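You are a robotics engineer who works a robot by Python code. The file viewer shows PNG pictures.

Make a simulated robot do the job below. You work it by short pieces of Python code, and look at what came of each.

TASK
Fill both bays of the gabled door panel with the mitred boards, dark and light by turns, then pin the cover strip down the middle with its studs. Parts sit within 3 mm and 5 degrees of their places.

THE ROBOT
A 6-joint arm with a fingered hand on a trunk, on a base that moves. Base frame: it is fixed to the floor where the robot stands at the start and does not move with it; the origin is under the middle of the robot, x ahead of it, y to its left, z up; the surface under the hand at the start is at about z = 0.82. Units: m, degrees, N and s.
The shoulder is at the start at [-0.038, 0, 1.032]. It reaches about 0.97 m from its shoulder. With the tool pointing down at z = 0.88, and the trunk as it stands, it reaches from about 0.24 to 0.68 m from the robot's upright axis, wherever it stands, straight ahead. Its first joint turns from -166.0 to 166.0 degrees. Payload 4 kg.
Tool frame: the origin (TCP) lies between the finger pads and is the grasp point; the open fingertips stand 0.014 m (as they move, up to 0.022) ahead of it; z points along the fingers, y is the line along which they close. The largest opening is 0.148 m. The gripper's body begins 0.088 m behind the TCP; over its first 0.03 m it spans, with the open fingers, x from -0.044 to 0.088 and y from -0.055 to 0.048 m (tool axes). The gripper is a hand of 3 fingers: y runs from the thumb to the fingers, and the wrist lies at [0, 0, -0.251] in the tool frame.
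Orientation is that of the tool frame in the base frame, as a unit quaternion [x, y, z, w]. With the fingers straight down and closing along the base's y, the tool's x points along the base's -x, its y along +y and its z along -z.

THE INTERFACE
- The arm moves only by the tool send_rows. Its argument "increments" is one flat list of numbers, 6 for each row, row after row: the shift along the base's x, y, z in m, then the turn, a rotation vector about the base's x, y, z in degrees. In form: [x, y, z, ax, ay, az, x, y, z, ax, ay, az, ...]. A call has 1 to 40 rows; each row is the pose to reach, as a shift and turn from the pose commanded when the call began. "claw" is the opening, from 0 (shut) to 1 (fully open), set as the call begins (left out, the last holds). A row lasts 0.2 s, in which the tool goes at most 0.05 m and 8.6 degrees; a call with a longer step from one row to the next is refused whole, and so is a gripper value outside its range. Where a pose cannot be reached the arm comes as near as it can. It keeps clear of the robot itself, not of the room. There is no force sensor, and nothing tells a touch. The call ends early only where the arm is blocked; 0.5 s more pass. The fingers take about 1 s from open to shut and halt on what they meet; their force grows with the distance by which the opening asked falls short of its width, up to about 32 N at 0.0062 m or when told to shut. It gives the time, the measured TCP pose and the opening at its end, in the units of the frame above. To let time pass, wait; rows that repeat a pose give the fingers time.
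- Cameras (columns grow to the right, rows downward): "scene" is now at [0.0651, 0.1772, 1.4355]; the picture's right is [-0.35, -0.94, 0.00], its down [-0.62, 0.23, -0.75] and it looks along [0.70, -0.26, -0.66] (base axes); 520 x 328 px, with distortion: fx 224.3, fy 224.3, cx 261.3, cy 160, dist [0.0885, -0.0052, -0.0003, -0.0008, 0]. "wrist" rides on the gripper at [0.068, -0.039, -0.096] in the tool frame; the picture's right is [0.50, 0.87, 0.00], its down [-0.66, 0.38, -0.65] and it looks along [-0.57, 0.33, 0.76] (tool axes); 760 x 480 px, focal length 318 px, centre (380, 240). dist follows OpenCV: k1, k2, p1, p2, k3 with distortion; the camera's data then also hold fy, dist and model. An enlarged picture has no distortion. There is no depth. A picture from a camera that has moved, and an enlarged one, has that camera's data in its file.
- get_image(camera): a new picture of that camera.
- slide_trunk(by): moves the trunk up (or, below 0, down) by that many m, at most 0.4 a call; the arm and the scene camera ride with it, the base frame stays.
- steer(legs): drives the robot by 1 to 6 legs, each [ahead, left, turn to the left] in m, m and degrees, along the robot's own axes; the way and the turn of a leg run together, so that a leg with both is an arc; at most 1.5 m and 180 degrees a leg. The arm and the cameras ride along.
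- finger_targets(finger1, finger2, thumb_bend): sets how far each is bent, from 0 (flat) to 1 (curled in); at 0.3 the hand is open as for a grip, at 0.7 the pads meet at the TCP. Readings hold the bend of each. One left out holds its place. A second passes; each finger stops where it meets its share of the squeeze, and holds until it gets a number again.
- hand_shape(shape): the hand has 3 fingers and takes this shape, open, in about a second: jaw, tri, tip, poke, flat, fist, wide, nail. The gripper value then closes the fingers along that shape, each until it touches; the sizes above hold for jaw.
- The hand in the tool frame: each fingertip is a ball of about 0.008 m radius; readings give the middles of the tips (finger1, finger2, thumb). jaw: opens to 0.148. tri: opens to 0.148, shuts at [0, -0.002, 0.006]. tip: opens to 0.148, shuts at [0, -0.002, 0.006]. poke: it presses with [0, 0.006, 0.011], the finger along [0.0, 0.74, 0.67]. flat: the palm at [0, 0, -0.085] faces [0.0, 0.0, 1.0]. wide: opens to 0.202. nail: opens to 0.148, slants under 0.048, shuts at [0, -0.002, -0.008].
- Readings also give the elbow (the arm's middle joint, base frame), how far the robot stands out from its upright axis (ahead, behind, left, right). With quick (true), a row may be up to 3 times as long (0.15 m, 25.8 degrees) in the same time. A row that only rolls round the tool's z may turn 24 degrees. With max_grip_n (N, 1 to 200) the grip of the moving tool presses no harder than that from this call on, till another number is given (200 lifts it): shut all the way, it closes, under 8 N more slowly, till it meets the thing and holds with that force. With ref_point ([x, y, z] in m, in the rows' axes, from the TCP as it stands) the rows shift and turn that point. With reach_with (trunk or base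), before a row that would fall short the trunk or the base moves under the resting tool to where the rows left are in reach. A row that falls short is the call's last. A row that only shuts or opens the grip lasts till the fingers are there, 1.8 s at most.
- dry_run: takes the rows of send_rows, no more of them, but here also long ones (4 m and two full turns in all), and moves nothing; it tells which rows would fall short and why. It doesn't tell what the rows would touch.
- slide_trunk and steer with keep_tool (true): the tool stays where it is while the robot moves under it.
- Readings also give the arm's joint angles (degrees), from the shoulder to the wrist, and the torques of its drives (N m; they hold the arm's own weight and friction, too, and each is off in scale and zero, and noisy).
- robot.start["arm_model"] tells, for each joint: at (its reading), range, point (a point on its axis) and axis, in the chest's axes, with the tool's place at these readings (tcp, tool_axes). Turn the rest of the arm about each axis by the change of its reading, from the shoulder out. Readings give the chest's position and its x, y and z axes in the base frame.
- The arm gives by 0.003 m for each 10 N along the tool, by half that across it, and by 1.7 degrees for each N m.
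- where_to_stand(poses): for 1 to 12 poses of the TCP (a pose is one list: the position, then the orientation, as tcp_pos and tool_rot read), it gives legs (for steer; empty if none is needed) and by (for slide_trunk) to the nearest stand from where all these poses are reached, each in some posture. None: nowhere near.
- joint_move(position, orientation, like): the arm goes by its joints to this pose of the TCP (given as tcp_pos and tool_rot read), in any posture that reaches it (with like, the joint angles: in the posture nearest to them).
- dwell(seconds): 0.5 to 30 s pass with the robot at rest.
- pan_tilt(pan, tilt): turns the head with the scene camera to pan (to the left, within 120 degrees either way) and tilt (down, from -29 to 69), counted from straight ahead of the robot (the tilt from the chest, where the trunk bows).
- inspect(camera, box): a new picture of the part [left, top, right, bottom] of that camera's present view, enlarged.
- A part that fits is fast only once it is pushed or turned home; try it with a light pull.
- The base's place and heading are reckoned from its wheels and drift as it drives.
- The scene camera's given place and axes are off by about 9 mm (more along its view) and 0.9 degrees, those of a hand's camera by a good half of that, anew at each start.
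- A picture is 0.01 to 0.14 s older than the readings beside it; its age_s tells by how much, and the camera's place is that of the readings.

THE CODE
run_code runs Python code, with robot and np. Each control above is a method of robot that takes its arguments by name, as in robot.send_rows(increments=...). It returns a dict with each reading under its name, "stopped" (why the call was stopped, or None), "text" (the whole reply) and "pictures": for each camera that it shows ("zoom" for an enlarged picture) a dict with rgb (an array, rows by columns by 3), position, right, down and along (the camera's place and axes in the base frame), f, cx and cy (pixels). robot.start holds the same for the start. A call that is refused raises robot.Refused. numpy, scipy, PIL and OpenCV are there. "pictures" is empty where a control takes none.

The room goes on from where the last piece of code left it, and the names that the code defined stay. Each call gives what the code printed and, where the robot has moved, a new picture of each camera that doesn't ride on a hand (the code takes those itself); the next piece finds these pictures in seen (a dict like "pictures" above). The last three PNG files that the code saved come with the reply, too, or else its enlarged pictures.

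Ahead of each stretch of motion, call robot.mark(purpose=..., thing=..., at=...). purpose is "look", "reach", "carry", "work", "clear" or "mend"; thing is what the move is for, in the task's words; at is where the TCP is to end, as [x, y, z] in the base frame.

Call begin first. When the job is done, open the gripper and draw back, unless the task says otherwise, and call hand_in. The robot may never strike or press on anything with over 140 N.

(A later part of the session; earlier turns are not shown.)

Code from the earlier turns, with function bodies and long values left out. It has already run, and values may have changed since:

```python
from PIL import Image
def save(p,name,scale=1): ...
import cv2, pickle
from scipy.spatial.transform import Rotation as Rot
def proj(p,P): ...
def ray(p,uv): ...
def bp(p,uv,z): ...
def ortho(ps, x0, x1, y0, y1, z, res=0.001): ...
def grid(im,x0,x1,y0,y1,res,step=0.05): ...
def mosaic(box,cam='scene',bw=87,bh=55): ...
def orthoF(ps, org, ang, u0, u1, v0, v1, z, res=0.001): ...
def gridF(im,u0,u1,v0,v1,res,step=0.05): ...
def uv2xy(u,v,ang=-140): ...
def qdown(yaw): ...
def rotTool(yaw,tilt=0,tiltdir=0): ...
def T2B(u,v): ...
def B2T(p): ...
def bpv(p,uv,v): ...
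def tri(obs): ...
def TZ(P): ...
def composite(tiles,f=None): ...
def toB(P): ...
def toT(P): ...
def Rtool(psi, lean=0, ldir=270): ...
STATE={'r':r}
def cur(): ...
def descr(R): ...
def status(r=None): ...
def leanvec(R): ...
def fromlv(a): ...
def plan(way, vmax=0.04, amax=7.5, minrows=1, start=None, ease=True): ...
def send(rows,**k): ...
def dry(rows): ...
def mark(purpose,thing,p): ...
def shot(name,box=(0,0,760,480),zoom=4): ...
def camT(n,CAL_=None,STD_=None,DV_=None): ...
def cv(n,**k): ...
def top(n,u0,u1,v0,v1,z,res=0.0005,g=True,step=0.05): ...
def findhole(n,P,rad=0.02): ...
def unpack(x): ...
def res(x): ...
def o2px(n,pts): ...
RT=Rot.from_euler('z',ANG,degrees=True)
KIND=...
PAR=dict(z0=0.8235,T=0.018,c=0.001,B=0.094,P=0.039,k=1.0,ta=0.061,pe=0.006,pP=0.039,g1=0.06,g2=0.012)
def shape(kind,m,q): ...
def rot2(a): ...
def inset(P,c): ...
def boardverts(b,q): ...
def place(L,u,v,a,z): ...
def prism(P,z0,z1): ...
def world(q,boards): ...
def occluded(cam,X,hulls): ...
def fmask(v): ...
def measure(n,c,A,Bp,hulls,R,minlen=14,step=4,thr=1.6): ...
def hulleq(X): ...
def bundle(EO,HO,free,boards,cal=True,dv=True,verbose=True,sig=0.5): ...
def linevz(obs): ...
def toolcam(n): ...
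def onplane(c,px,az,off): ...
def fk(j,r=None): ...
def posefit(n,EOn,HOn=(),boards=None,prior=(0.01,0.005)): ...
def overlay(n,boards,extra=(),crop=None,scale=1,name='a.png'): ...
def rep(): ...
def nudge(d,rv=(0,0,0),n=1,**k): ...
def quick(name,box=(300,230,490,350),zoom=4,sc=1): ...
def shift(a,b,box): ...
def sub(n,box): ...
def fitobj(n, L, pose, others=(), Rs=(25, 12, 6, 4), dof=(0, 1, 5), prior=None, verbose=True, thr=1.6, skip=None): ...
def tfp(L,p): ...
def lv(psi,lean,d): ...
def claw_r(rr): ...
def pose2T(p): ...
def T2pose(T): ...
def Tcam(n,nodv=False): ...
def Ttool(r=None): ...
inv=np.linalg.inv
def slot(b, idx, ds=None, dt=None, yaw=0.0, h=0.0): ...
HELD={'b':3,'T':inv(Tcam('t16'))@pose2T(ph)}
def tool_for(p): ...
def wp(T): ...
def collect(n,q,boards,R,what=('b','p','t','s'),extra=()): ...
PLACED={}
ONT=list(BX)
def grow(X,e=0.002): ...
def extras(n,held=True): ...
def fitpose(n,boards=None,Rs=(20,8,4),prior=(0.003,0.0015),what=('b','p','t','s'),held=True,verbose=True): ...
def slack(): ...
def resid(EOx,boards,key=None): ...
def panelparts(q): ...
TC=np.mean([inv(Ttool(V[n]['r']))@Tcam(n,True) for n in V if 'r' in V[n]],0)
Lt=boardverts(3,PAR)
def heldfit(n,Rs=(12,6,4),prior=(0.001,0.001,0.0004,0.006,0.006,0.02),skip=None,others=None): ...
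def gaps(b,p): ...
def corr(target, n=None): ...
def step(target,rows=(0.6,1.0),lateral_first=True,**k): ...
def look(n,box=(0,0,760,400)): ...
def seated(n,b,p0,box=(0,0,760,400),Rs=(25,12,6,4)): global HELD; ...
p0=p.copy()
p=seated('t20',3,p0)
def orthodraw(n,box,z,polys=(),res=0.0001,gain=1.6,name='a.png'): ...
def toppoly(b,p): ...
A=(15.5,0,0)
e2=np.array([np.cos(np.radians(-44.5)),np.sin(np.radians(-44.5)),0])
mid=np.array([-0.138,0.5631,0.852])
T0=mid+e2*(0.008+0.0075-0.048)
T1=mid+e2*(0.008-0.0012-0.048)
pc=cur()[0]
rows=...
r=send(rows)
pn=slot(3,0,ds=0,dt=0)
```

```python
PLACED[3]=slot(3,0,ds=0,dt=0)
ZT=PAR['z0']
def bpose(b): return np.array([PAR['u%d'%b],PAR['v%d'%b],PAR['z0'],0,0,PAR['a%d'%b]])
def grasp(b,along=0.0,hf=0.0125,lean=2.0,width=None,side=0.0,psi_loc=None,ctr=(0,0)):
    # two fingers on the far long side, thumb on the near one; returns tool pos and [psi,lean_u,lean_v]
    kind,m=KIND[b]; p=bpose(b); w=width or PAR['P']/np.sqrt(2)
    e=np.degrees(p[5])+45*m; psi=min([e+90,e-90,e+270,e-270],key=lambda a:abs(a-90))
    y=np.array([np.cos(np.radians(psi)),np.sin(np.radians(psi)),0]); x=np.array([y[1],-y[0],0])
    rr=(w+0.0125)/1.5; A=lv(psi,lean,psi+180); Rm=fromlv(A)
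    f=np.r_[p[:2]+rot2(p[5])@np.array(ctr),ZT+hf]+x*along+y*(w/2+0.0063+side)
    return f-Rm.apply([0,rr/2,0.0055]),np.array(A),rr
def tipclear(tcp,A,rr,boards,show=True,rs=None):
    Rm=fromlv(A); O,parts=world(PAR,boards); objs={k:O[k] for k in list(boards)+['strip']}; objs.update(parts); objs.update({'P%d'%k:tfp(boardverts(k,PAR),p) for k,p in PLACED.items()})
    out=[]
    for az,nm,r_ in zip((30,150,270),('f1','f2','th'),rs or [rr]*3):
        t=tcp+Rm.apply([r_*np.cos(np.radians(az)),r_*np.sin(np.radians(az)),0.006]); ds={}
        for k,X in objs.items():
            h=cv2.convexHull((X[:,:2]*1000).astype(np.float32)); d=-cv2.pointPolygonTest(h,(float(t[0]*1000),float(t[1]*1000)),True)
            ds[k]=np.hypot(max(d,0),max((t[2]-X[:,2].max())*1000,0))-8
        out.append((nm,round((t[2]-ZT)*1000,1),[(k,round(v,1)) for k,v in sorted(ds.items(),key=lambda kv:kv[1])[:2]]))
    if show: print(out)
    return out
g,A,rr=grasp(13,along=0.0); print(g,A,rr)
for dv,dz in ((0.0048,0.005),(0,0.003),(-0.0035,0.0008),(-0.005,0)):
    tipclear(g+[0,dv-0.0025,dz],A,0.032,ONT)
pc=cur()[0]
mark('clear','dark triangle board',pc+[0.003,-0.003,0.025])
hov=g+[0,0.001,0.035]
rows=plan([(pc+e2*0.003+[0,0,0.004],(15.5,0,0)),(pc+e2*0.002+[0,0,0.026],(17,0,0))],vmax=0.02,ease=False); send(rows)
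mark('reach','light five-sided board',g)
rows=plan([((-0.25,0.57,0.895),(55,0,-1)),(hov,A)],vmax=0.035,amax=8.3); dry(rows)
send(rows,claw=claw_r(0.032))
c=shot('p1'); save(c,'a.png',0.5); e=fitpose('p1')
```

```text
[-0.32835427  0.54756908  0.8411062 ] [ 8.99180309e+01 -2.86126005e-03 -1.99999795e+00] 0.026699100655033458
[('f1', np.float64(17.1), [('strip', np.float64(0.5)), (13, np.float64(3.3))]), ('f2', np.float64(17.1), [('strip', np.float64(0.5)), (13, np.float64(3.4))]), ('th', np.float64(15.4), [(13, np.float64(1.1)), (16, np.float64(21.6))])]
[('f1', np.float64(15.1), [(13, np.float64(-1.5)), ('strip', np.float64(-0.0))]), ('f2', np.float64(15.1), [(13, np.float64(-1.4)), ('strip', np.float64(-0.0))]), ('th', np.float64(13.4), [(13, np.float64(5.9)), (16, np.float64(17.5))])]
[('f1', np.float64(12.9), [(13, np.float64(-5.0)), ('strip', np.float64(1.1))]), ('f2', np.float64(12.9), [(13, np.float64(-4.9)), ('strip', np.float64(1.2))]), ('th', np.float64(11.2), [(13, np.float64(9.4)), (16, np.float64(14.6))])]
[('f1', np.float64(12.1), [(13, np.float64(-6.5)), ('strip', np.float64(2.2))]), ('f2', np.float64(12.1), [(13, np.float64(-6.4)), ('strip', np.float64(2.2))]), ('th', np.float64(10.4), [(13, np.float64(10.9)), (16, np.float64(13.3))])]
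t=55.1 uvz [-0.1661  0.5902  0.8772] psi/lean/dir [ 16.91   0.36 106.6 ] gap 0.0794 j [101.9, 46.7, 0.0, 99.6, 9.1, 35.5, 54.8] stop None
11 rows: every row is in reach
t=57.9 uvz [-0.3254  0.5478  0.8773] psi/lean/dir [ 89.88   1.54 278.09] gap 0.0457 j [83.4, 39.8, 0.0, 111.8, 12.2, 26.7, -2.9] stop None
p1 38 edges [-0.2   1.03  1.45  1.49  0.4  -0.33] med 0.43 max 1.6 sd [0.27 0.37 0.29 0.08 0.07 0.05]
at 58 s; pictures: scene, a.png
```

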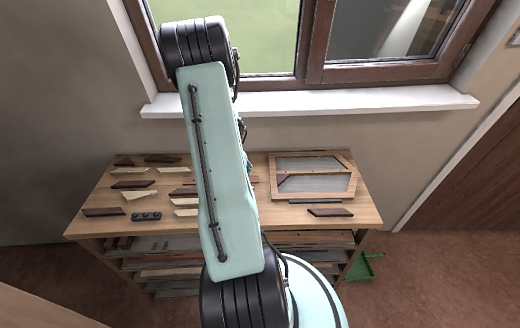

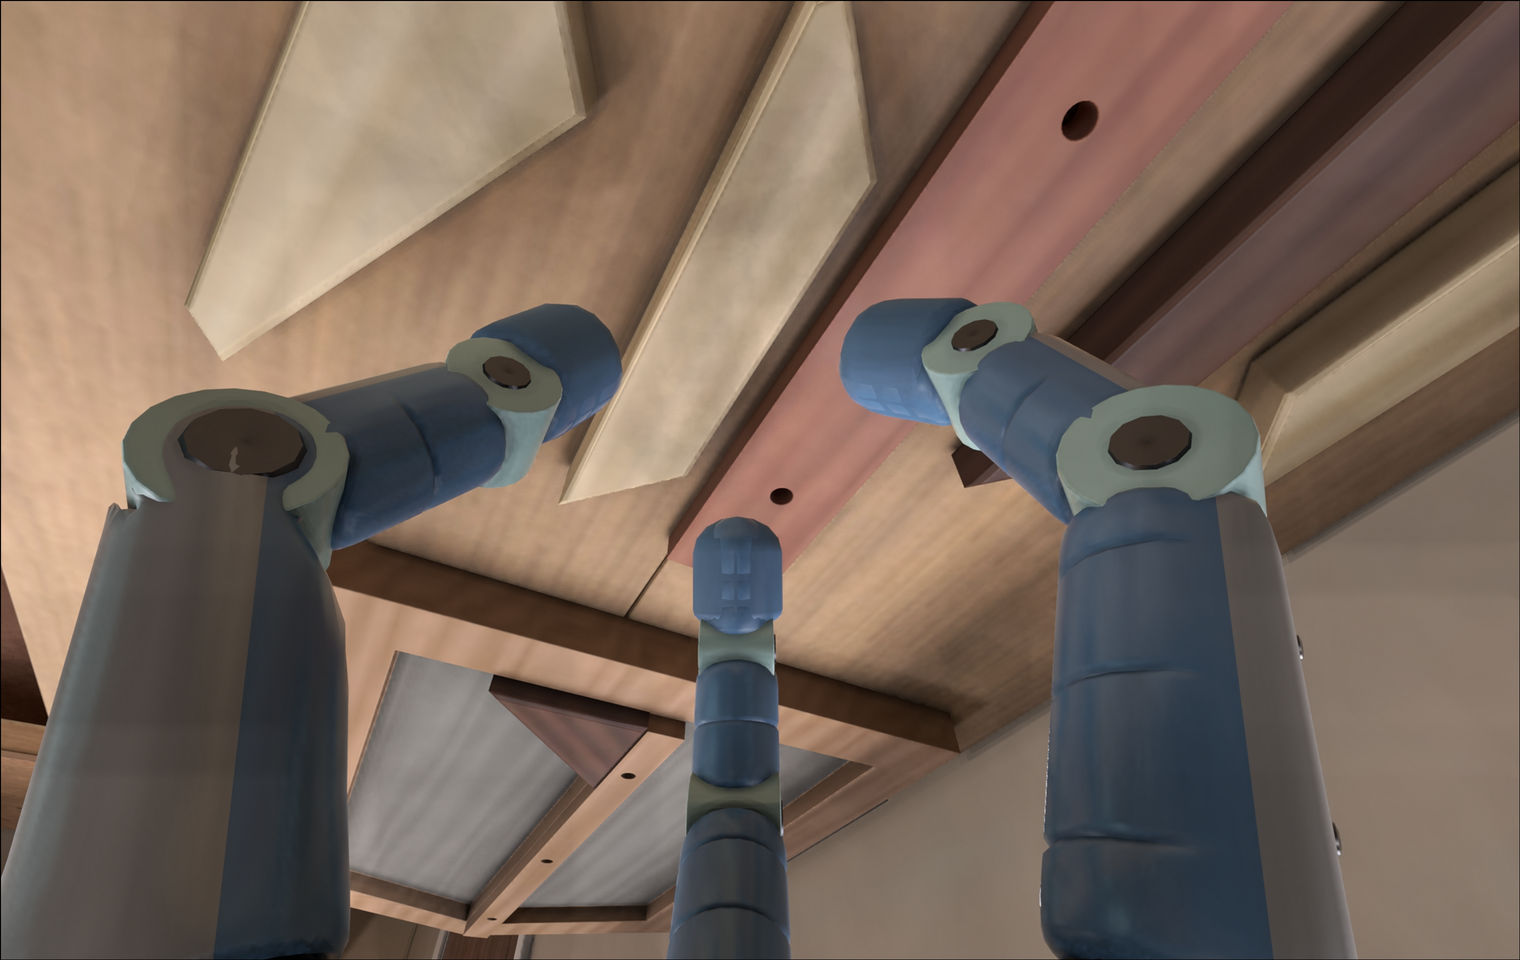

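```python
def curv(n): Tt=Tcam(n)@inv(TC); return Tt[:3,3],Rot.from_matrix(Tt[:3,:3])
def onbench(b,n,Rs=(8,4)):
    O,parts=world(PAR,ONT); p=fitobj(n,boardverts(b,PAR),bpose(b),others=[O[k] for k in ONT if k!=b]+[O['strip']],Rs=Rs); return p
def rows_to(pts,A,start):
    p0,R0=start; rv=np.degrees((RT*fromlv(A)*R0.inv()*RT.inv()).as_rotvec())
    return [np.r_[toB(np.array(p)-p0),rv] for p in pts]
print(onbench(13,'p1')-bpose(13),curv('p1')[0],cur()[0])
pts=[g+[0,dv,dz] for dv,dz in ((0.0025,0.022),(0.003,0.011),(0.002,0.0062),(-0.002,0.0040),(-0.0055,0.0018),(-0.008,0.0005))]
r=send(rows_to(pts,A,curv('p1'))); print(r['joint torques'])
c=shot('p2',box=(0,0,760,400)); ONT.remove(13); e=fitpose('p2'); ONT.append(13)
p=fitobj('p2',boardverts(13,PAR),bpose(13)+[0,-0.0065,0,0,0,0],Rs=(25,10,4)); print(curv('p2')[0],descr(curv('p2')[1]))
PAR.update(u13=p[0],v13=p[1],a13=p[5]); tipclear(curv('p2')[0],leanvec(curv('p2')[1]),0.031,ONT)
save(c,'a.png',0.5)
```

```text
fit p1 5 edges pos [-0.32845  0.54102  0.82358] ang [  0.     0.   -45.06] res 0.21 0.5 sd [0.11 0.05 1.18]
[-8.19585185e-05 -3.42534632e-06  0.00000000e+00  0.00000000e+00
  0.00000000e+00  3.75531681e-04] [-0.32712129  0.54692689  0.8767085 ] [-0.3254259   0.54781026  0.8773    ]
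t=59.6 uvz [-0.3279  0.5409  0.8436] psi/lean/dir [ 89.78   2.36 274.3 ] gap 0.0461 j [82.6, 43.5, 0.0, 112.9, 14.7, 21.2, -4.8] stop None
[1.11, -12.1, -0.28, -4.47, -0.01, -0.13, 0.04]
p2 19 edges [ 1.09 -1.19 -0.76  0.56 -0.47  0.03] med 0.51 max 1.9 sd [0.66 0.48 0.33 0.1  0.11 0.05]
 fit p2 7 edges pos [-0.32857  0.53502  0.82358] ang [  0.     0.   -45.15] res 0.12 0.2 sd [0.04 0.04 0.77]
[-0.32975198  0.54056341  0.84253136] (np.float64(89.85642255202926), np.float64(2.254519143471604), np.float64(274.6023767315346))
[('f1', np.float64(13.7), [(13, np.float64(-0.4)), ('strip', np.float64(2.8))]), ('f2', np.float64(13.5), [(13, np.float64(-0.4)), ('strip', np.float64(2.8))]), ('th', np.float64(11.7), [(13, np.float64(3.4)), (16, np.float64(13.8))])]
at 60 s; pictures: scene, a.png
```

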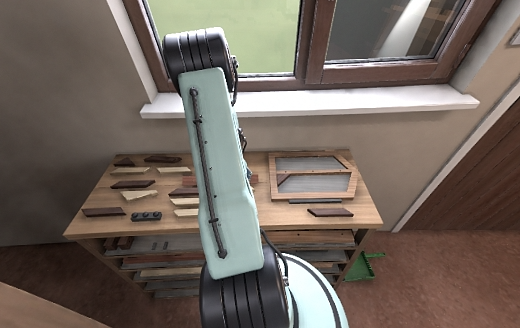

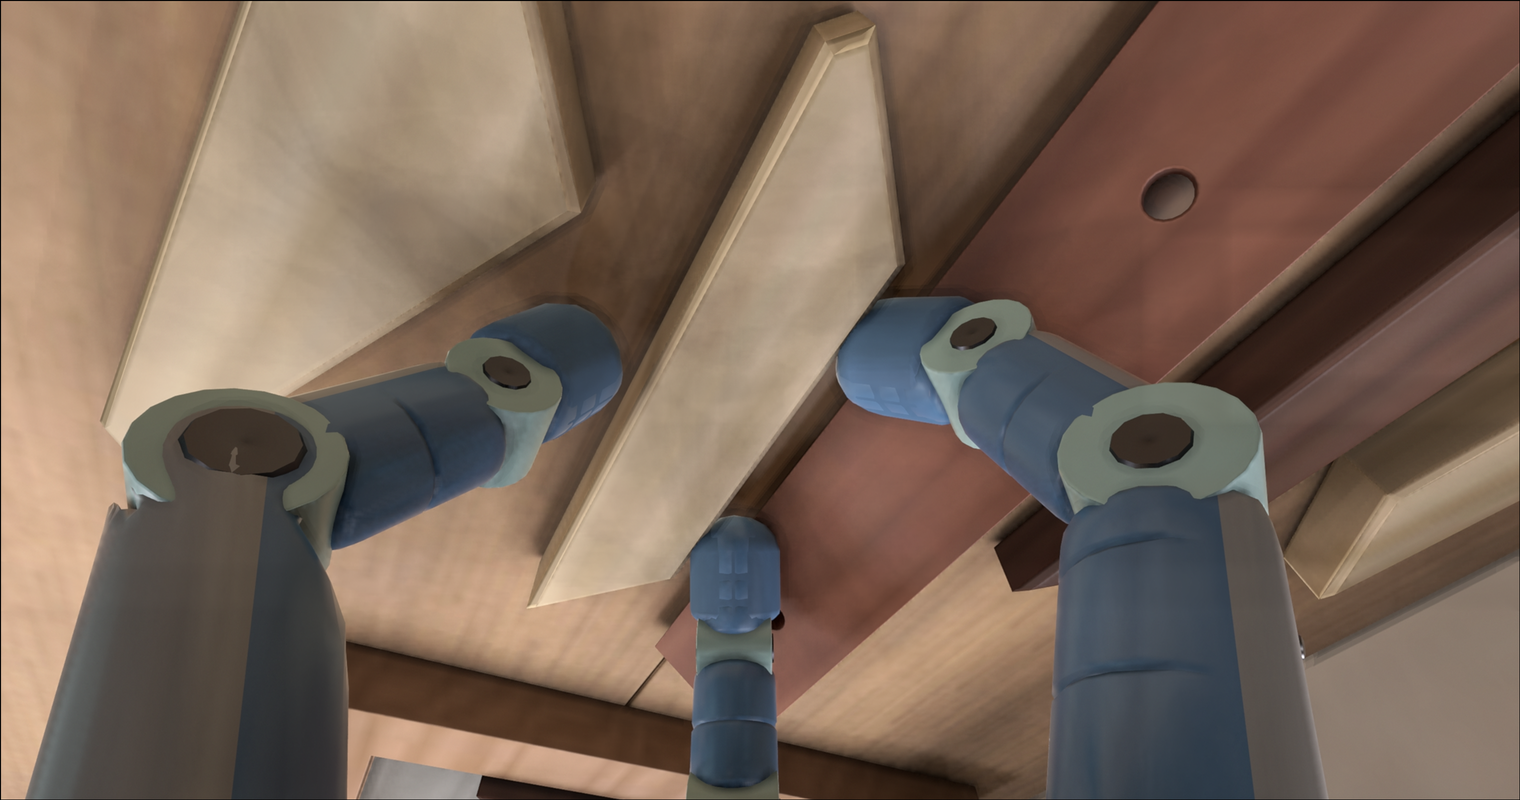

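```python
r=send([np.r_[toB([0,0,-0.0008]),0,0,0]],claw=0.0,max_grip_n=5); print(r['fingertips'],r['joint torques'])
r=send([[0]*6],claw=0.0); print(r['fingertips'],r['joint torques'])
def took(b,n):
    global HELD
    ONT.remove(b); HELD={'b':b,'T':None}; c=shot(n,box=(0,0,760,400)); HELD['T']=inv(Tcam(n))@pose2T(bpose(b))
    fitpose(n,Rs=(16,6,4)); O,_=world(PAR,ONT)
    p=fitobj(n,boardverts(b,PAR),bpose(b),others=[O[k] for k in ONT]+[O['strip']],Rs=(25,10,4)); HELD['T']=inv(Tcam(n))@pose2T(p); HELD['p']=p; HELD['n']=n
    Tt=Tcam(n)@inv(TC); print('tips above bottom',[round((Tt@np.r_[t_,1])[2]-p[2],4) for t_ in STATE['r']['fingertips']],'piece in tool',(TC@HELD['T'])[:3,3].round(4))
    return p
p=took(13,'p3'); overlay('p3',ONT,extra=[tfp(boardverts(13,PAR),p)],crop=(800,0,2300,1300))
```

```text
t=60.6 uvz [-0.3282  0.5415  0.8397] psi/lean/dir [ 89.88   2.05 278.09] gap 0.0363 j [82.5, 43.8, 0.0, 112.8, 14.9, 21.3, -4.9] stop None
[[0.0196, 0.013, 0.0063], [-0.0243, 0.0134, 0.0054], [-0.0001, -0.0284, 0.0063]] [1.48, -12.99, -0.09, -3.84, 0.05, -0.15, -0.05]
t=61.3 uvz [-0.3281  0.5413  0.8394] psi/lean/dir [ 89.88   2.05 278.09] gap 0.0339 j [82.5, 43.8, 0.0, 112.8, 14.9, 21.2, -4.9] stop None
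[[0.0174, 0.012, 0.0056], [-0.0176, 0.012, 0.0046], [0.0001, -0.0265, 0.0065]] [1.62, -13.45, -0.46, -4.33, -0.03, -0.07, 0.06]
p3 18 edges [ 0.21 -2.35  0.94  0.58  0.35  0.09] med 0.37 max 1.9 sd [0.65 0.43 0.31 0.09 0.1  0.05]
 fit p3 7 edges pos [-0.32782  0.53446  0.82358] ang [  0.     0.   -44.42] res 0.94 1.7 sd [0.06 0.05 0.95]
tips above bottom [np.float64(0.0115), np.float64(0.0124), np.float64(0.0092)] piece in tool [-0.0022 -0.0064  0.0164]
at 61 s; pictures: scene, a.png
```

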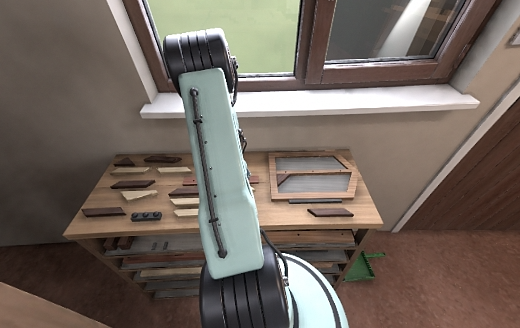

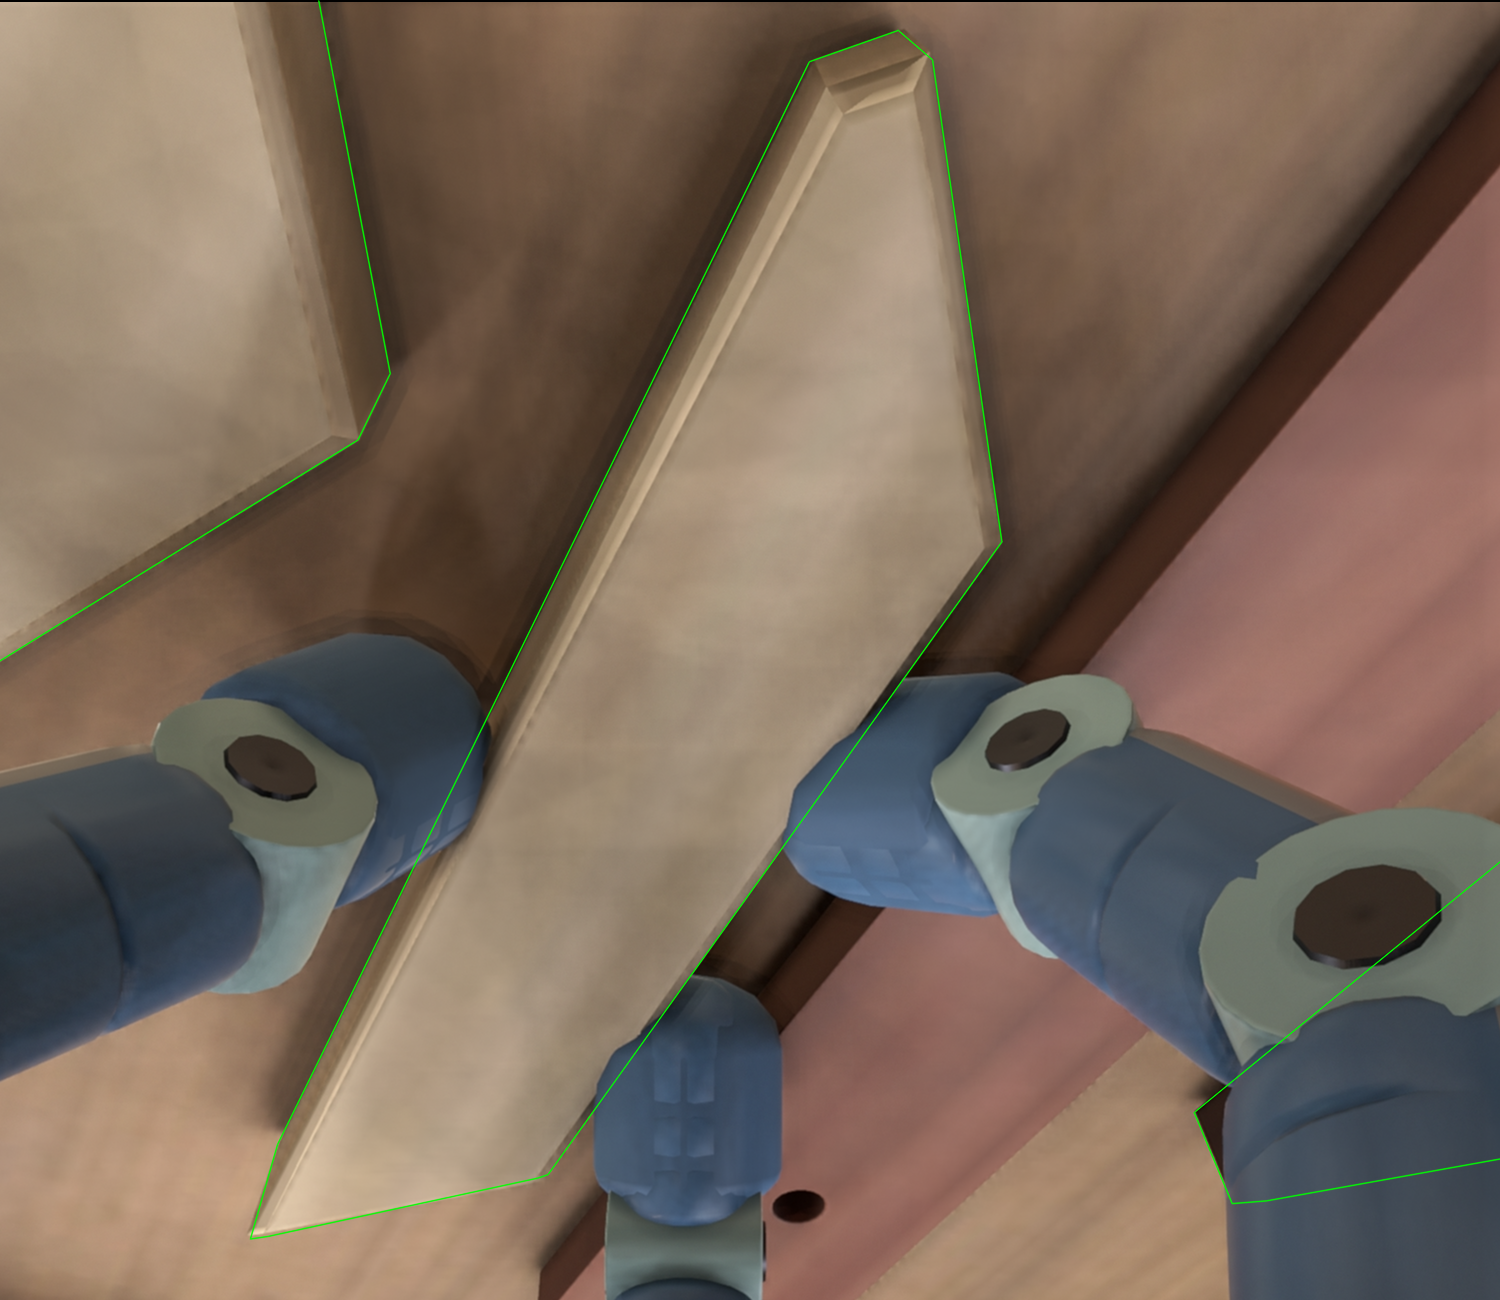

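```python
def carry(b,idx,name,hov_off=0.004,h=0.025,dt=0.0012,yaw=-0.4,via=None,ds=None):
    hov=slot(b,idx,dt=dt,h=h,yaw=yaw,ds=(0.0002+0.0007*idx if ds is None else ds)+hov_off); Th=tool_for(hov); st=curv(HELD['n']); p0=st[0]; a0=leanvec(st[1]); p1,a1=wp(Th)
    da=a1-a0; da[0]=(da[0]+180)%360-180; d=p1-p0; L=np.linalg.norm(d[:2]); e=np.r_[d[:2]/L,0]; zc=p1[2]+0.012
    way=[(p0+[0,0,0.021],a0),(np.r_[(p0+e*min(0.03,L*0.25))[:2],zc],a0+da*min(0.15,0.03/L))]+(via or [])+[(np.r_[(p1-e*min(0.03,L*0.25))[:2],zc],a0+da*0.93),(p1,a1)]
    rows=plan(way,vmax=0.036,amax=7.5,start=st); dr=dry(rows); assert dr['text'].startswith('every'), dr['text']
    mark('carry',name,p1-[0,0,0.012]); r=send(rows); print(r['fingertips'],r['joint torques']); return r
carry(13,1,'light five-sided board')
c=shot('p4',box=(0,0,760,400)); fitpose('p4',Rs=(20,8,4)); p=heldfit('p4',Rs=(20,10,4),prior=(0.002,0.002,0.002,0.05,0.05,0.05)); print(gaps(13,p))
def showall(n,crop=(600,0,2500,1400),scale=0.8,name='a.png'):
    ex=[tfp(boardverts(b,PAR),p) for b,p in PLACED.items()]
    if HELD: ex.append(tfp(HELD['L'] if 'L' in HELD else boardverts(HELD['b'],PAR),HELD['p']))
    overlay(n,ONT,extra=ex,crop=crop,scale=scale,name=name)
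showall('p4')
```

```text
10 rows: every row is in reach
t=63.7 uvz [-0.1258  0.5572  0.8744] psi/lean/dir [133.92   1.95 313.77] gap 0.0358 j [107.8, 44.9, 0.0, 105.9, 13.8, 30.7, -72.6] stop None
[[0.0162, 0.0108, 0.0045], [-0.0186, 0.0116, 0.0042], [0.0001, -0.0265, 0.0065]] [0.88, -14.38, -0.28, -5.05, -0.02, -0.1, 0.03]
p4 19 edges [ 0.38 -3.16  0.41  0.34 -0.63  0.25] med 0.43 max 2.3 sd [0.94 0.47 0.27 0.14 0.21 0.07]
 fit p4 7 edges pos [-0.12105  0.55303  0.85862] ang [ 1.52  1.72 -0.66] res 0.24 0.5 sd [0.07 0.07 0.2  6.4  5.79 0.96]
  moved in hand [ 0.42 -0.63  0.64] [ 1.51  1.89 -0.35]
{'rail': array([2.  , 1.62]), 'outer': array([-0.45, -0.51]), 'h': array([26. , 25.8, 25.4, 26.6, 26.9]), 'yaw': np.float64(-0.58), 'bottom': array([5.16, 5.5 ])}
at 64 s; pictures: scene, a.png
```

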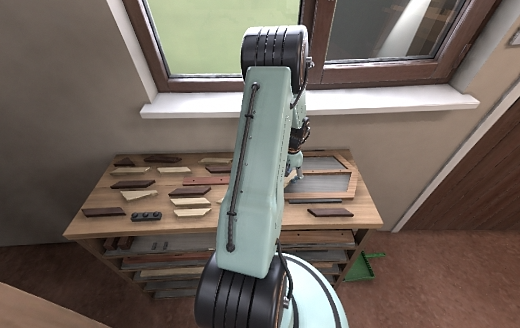

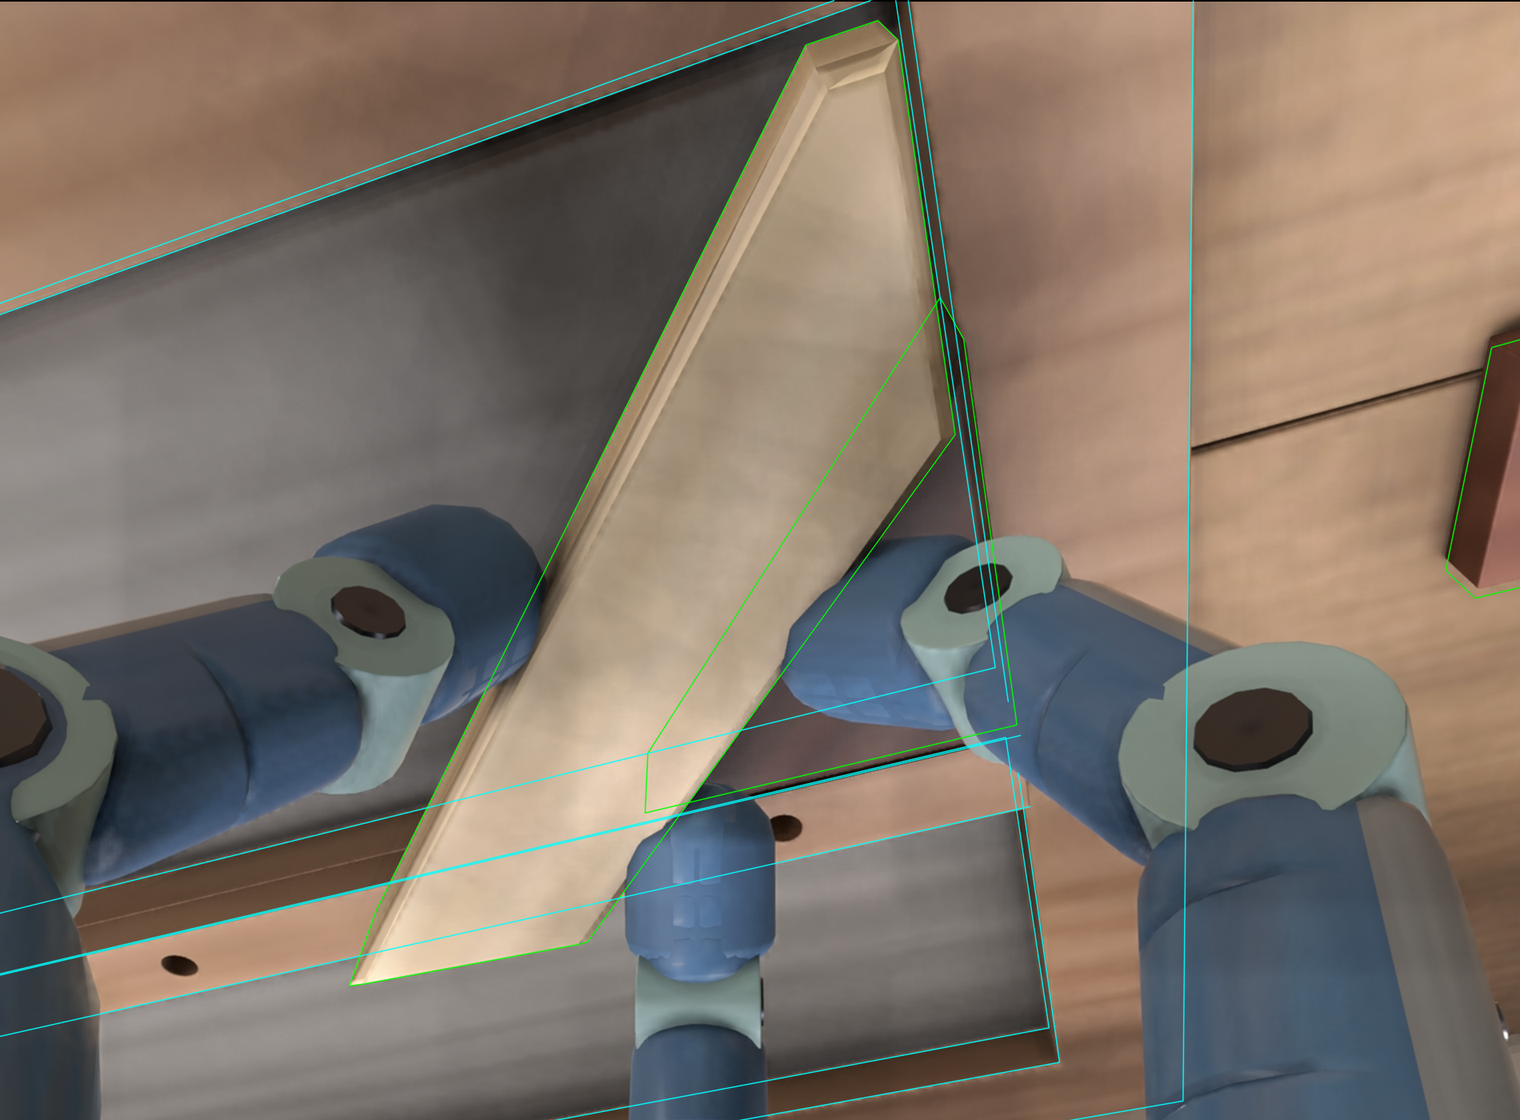

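```python
def tips_at(p,n=None):
    Tt=pose2T(p)@inv(TC@HELD['T']); return np.array([(Tt@np.r_[t_,1])[:3] for t_ in STATE['r']['fingertips']])
def relh(p,margin=0.0005):
    objs=list(panelparts(PAR)[0].values())+[tfp(boardverts(k,PAR),q) for k,q in PLACED.items()]; need=[]
    for t in tips_at(p):
        m=PAR['zf']+0.008-t[2]
        for X in objs:
            h=cv2.convexHull((X[:,:2]*1000).astype(np.float32)); d=max(0,-cv2.pointPolygonTest(h,(float(t[0]*1000),float(t[1]*1000)),True)/1000-0.001)
            if d<0.008: m=max(m,X[:,2].max()+np.sqrt(0.008**2-d*d)-t[2])
        need.append(m)
    return p[2]-PAR['zf']+max(need)+margin,np.round(np.array(need)+p[2]-PAR['zf'],4)
def railgap(b,p,g):
    # shift p across the bay so that its nearest corner is g from the rail
    p=p.copy(); m=KIND[b][1]; p[1]+=m*(gaps(b,p)['rail'].min()/1000-g); return p
def look(n,box=(0,0,760,400),prior=(0.001,0.001,0.0005,0.01,0.01,0.02)):
    c=shot(n,box=box); fitpose(n,Rs=(20,8,4),what=('p',)); p=heldfit(n,Rs=(10,6,4),prior=prior); print(gaps(HELD['b'],p)); return p
fitpose('p4',Rs=(6,4),what=('p',)); p=heldfit('p4',Rs=(6,4),prior=(0.002,0.002,0.002,0.05,0.05,0.05)); print(gaps(13,p))
tg=railgap(13,slot(13,1,ds=0.0018,yaw=-0.25,h=0.013),0.0009); h,need=relh(tg); print(h,need); tg[2]=PAR['zf']+h+0.0006
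r=step(tg,rows=(0.45,0.85,1.0)); print(r['joint torques'])
p=look('p5'); showall('p5')
```

```text
p4 14 edges [ 0.63 -1.94 -0.2   0.03 -0.62  0.17] med 0.41 max 1.6 sd [0.91 0.59 0.38 0.12 0.21 0.09]
 fit p4 7 edges pos [-0.12091  0.55293  0.85868] ang [ 1.53  1.78 -0.58] res 0.24 0.5 sd [0.07 0.07 0.2  6.3  5.71 0.93]
  moved in hand [-0.   -0.    0.01] [0.02 0.03 0.  ]
{'rail': array([2.02, 1.69]), 'outer': array([-0.6 , -0.66]), 'h': array([26.1, 25.9, 25.4, 26.6, 26.9]), 'yaw': np.float64(-0.51), 'bottom': array([5.37, 5.67])}
0.01400549346203167 [ 0.0135  0.0131 -0.0013]
  cmd [ -4.56   1.09 -11.91] [-1.53 -1.79  0.26]
t=64.8 uvz [-0.1315  0.5576  0.8629] psi/lean/dir [133.92   0.41 217.23] gap 0.0358 j [106.2, 46.4, 0.0, 105.1, 10.0, 30.1, -67.8] stop None
[1.19, -14.41, -0.19, -5.39, -0.05, 0.11, 0.05]
p5 13 edges [ 0.6  -0.68 -0.03  0.28  0.13 -1.18] med 0.25 max 1.1 sd [0.84 0.65 0.38 0.14 0.18 0.09]
 fit p5 7 edges pos [-0.12492  0.55325  0.84678] ang [ 0.26  0.02 -0.62] res 0.19 0.6 sd [0.06 0.06 0.18 5.1  4.61 0.87]
  moved in hand [ 0.02 -0.02  0.06] [-0.07  0.04  0.01]
{'rail': array([1.75, 1.39]), 'outer': array([-0.26, -0.33]), 'h': array([14.1, 14.1, 14.5, 14.5, 14.2]), 'yaw': np.float64(-0.54), 'bottom': array([1.32, 1.63])}
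at 65 s; pictures: scene, a.png
```

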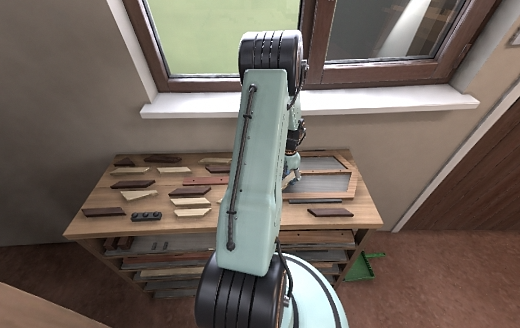

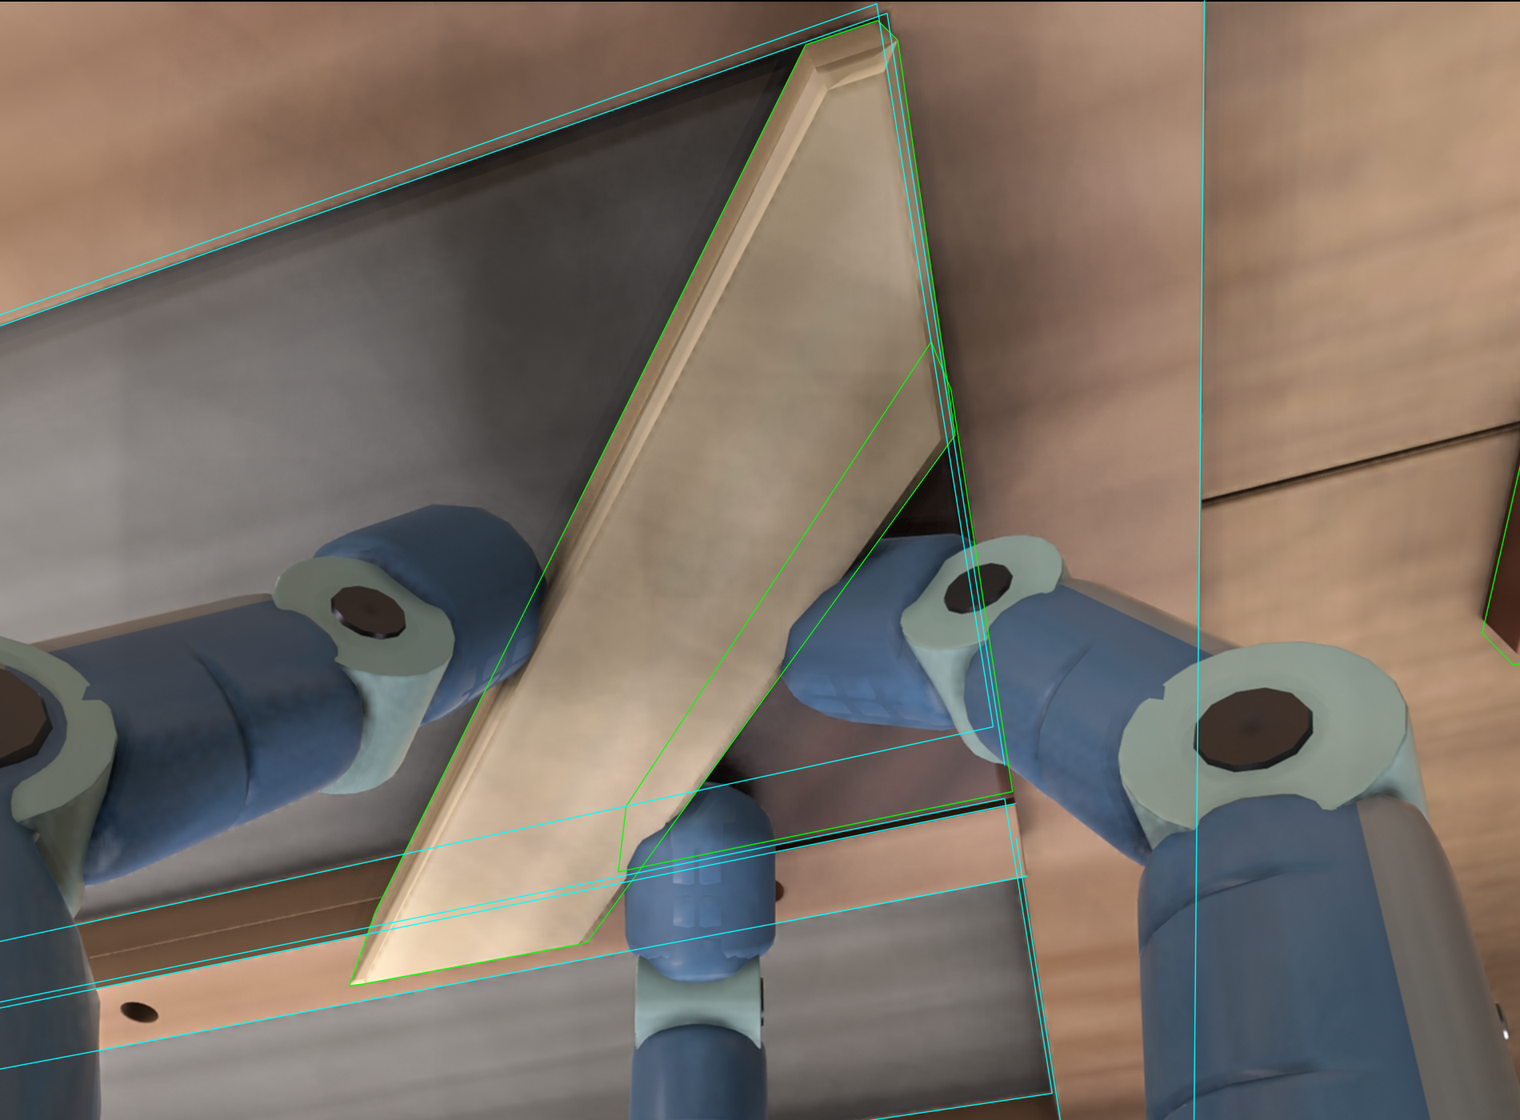

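```python
tg=p.copy(); tg[0]-=0.0007; tg=railgap(13,tg,0.0001); tg[2]-=0.0003
r=step(tg,rows=(1.0,1.0),max_grip_n=1.5,claw=0.0); print(r['fingertips'],r['joint torques'])
p=look('p6',prior=(0.002,0.002,0.002,0.03,0.03,0.03)); showall('p6')
```

```text
cmd [-0.7   1.29 -0.3 ] [ 0.  0. -0.]
t=65.6 uvz [-0.1326  0.5593  0.8629] psi/lean/dir [133.92   0.41 217.23] gap 0.0353 j [106.0, 46.4, 0.0, 105.0, 10.0, 30.2, -67.6] stop None
[[0.0181, 0.0107, 0.0045], [-0.0212, 0.0121, 0.0047], [0.0001, -0.0265, 0.0065]] [1.46, -14.0, -0.4, -5.19, 0.04, 0.01, -0.01]
p6 13 edges [ 0.74  0.54 -1.06  0.3  -1.28  0.03] med 0.3 max 2.3 sd [0.86 0.62 0.38 0.14 0.19 0.09]
 fit p6 7 edges pos [-0.12639  0.55444  0.84641] ang [-0.47  0.28 -0.16] res 0.15 0.5 sd [0.07 0.06 0.2  6.33 5.65 0.89]
  moved in hand [-0.55 -0.1  -0.55] [-0.74  0.27  0.46]
{'rail': array([0.1 , 0.04]), 'outer': array([0.59, 0.58]), 'h': array([14.6, 14.6, 13.3, 13.5, 14.3]), 'yaw': np.float64(-0.09), 'bottom': array([0.29, 0.34])}
at 66 s; pictures: scene, a.png
```

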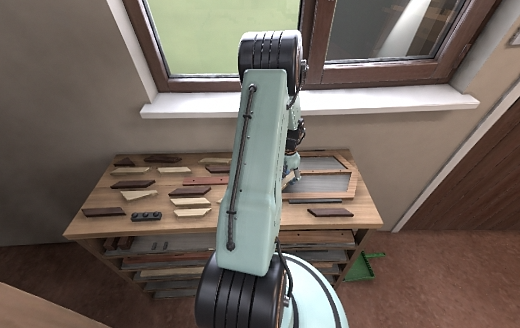

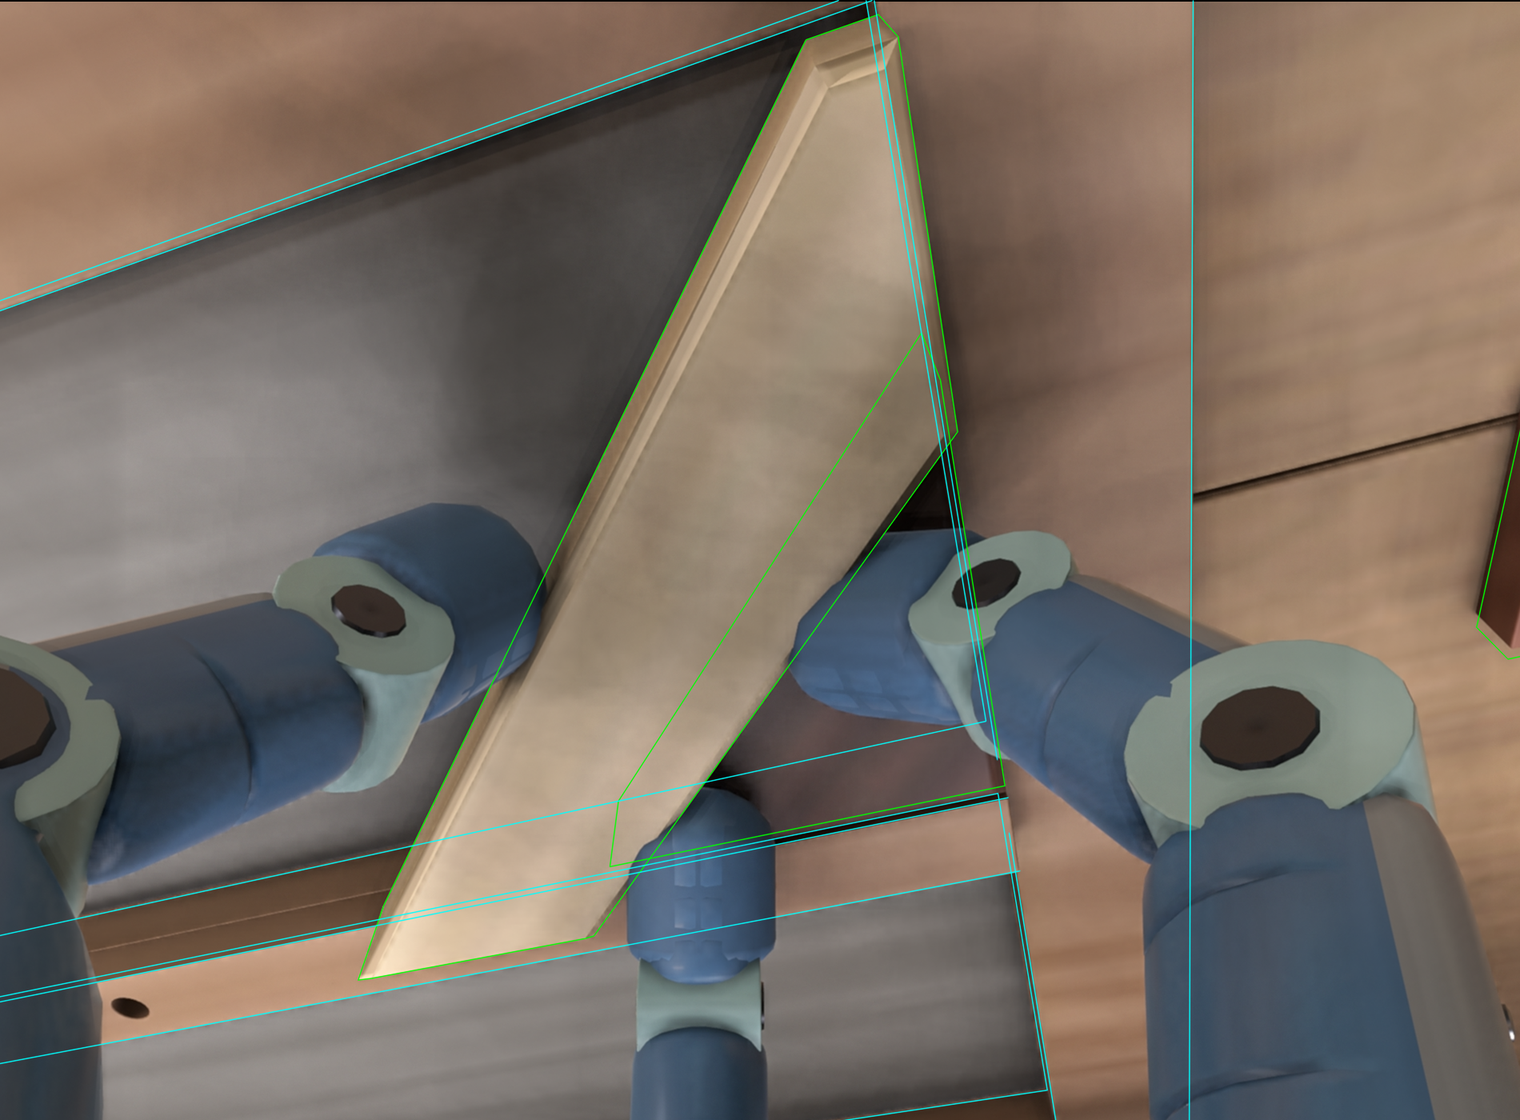

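```python
def topfit(n,b,p0,Rs=(14,6,4),verbose=True,dof=(0,1,5)):
    oth=list(panelparts(PAR)[0].values())+[tfp(boardverts(k,PAR),q) for k,q in PLACED.items() if k!=b]
    return fitobj(n,boardverts(b,PAR),p0,others=oth,Rs=Rs,dof=dof,verbose=verbose)
def bayview(n,b,name='a.png',gain=1.15):
    p=PLACED[b]; m=KIND[b][1]; v0=PAR['pv']-0.11 if m>0 else PAR['pv']-0.002
    orthodraw(n,(p[0]-0.085,p[0]+0.08,v0,v0+0.112),PAR['zf']+PAR['T'],[(toppoly(k,q),(0,255,0)) for k,q in PLACED.items()],res=0.00012,gain=gain,name=name)
def release(b,n,name,rr=0.031):
    global HELD
    p0=HELD['p'].copy(); p0[2]=PAR['zf']; p0[3:5]=0
    mark('clear',name,cur()[0]); r=send([[0]*6],claw=claw_r(rr)); print(r['fingertips'])
    HELD=None; PLACED[b]=p0; shot(n,box=(0,0,760,400)); fitpose(n,Rs=(16,6,4),what=('p',))
    p=topfit(n,b,p0)
    if p is not None: PLACED[b]=p; print(gaps(b,p),'shift',((p-p0)[:2]*1000).round(2))
    bayview(n,b); return p
p=release(13,'p7','light five-sided board'); showall('p7',name='b.png')
```

```text
t=66.6 uvz [-0.1326  0.5593  0.863 ] psi/lean/dir [133.92   0.41 217.23] gap 0.0445 j [106.0, 46.4, 0.0, 105.0, 10.0, 30.2, -67.6] stop None
[[0.0222, 0.0146, 0.0055], [-0.0249, 0.0147, 0.0047], [0.0001, -0.0327, 0.0054]]
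p7 13 edges [ 0.44  0.3  -0.95  0.35 -1.32  0.05] med 0.32 max 2.3 sd [0.8  0.62 0.43 0.11 0.17 0.08]
 fit p7 7 edges pos [-0.12565  0.55484  0.83245] ang [ 0.    0.   -0.85] res 0.95 2.3 sd [0.06 0.06 0.91]
{'rail': array([ 0.4 , -0.13]), 'outer': array([1.5 , 1.41]), 'h': array([0., 0., 0., 0., 0.]), 'yaw': np.float64(-0.77), 'bottom': array([0.38, 0.81])} shift [0.74 0.4 ]
at 67 s; pictures: scene, a.png, b.png
```

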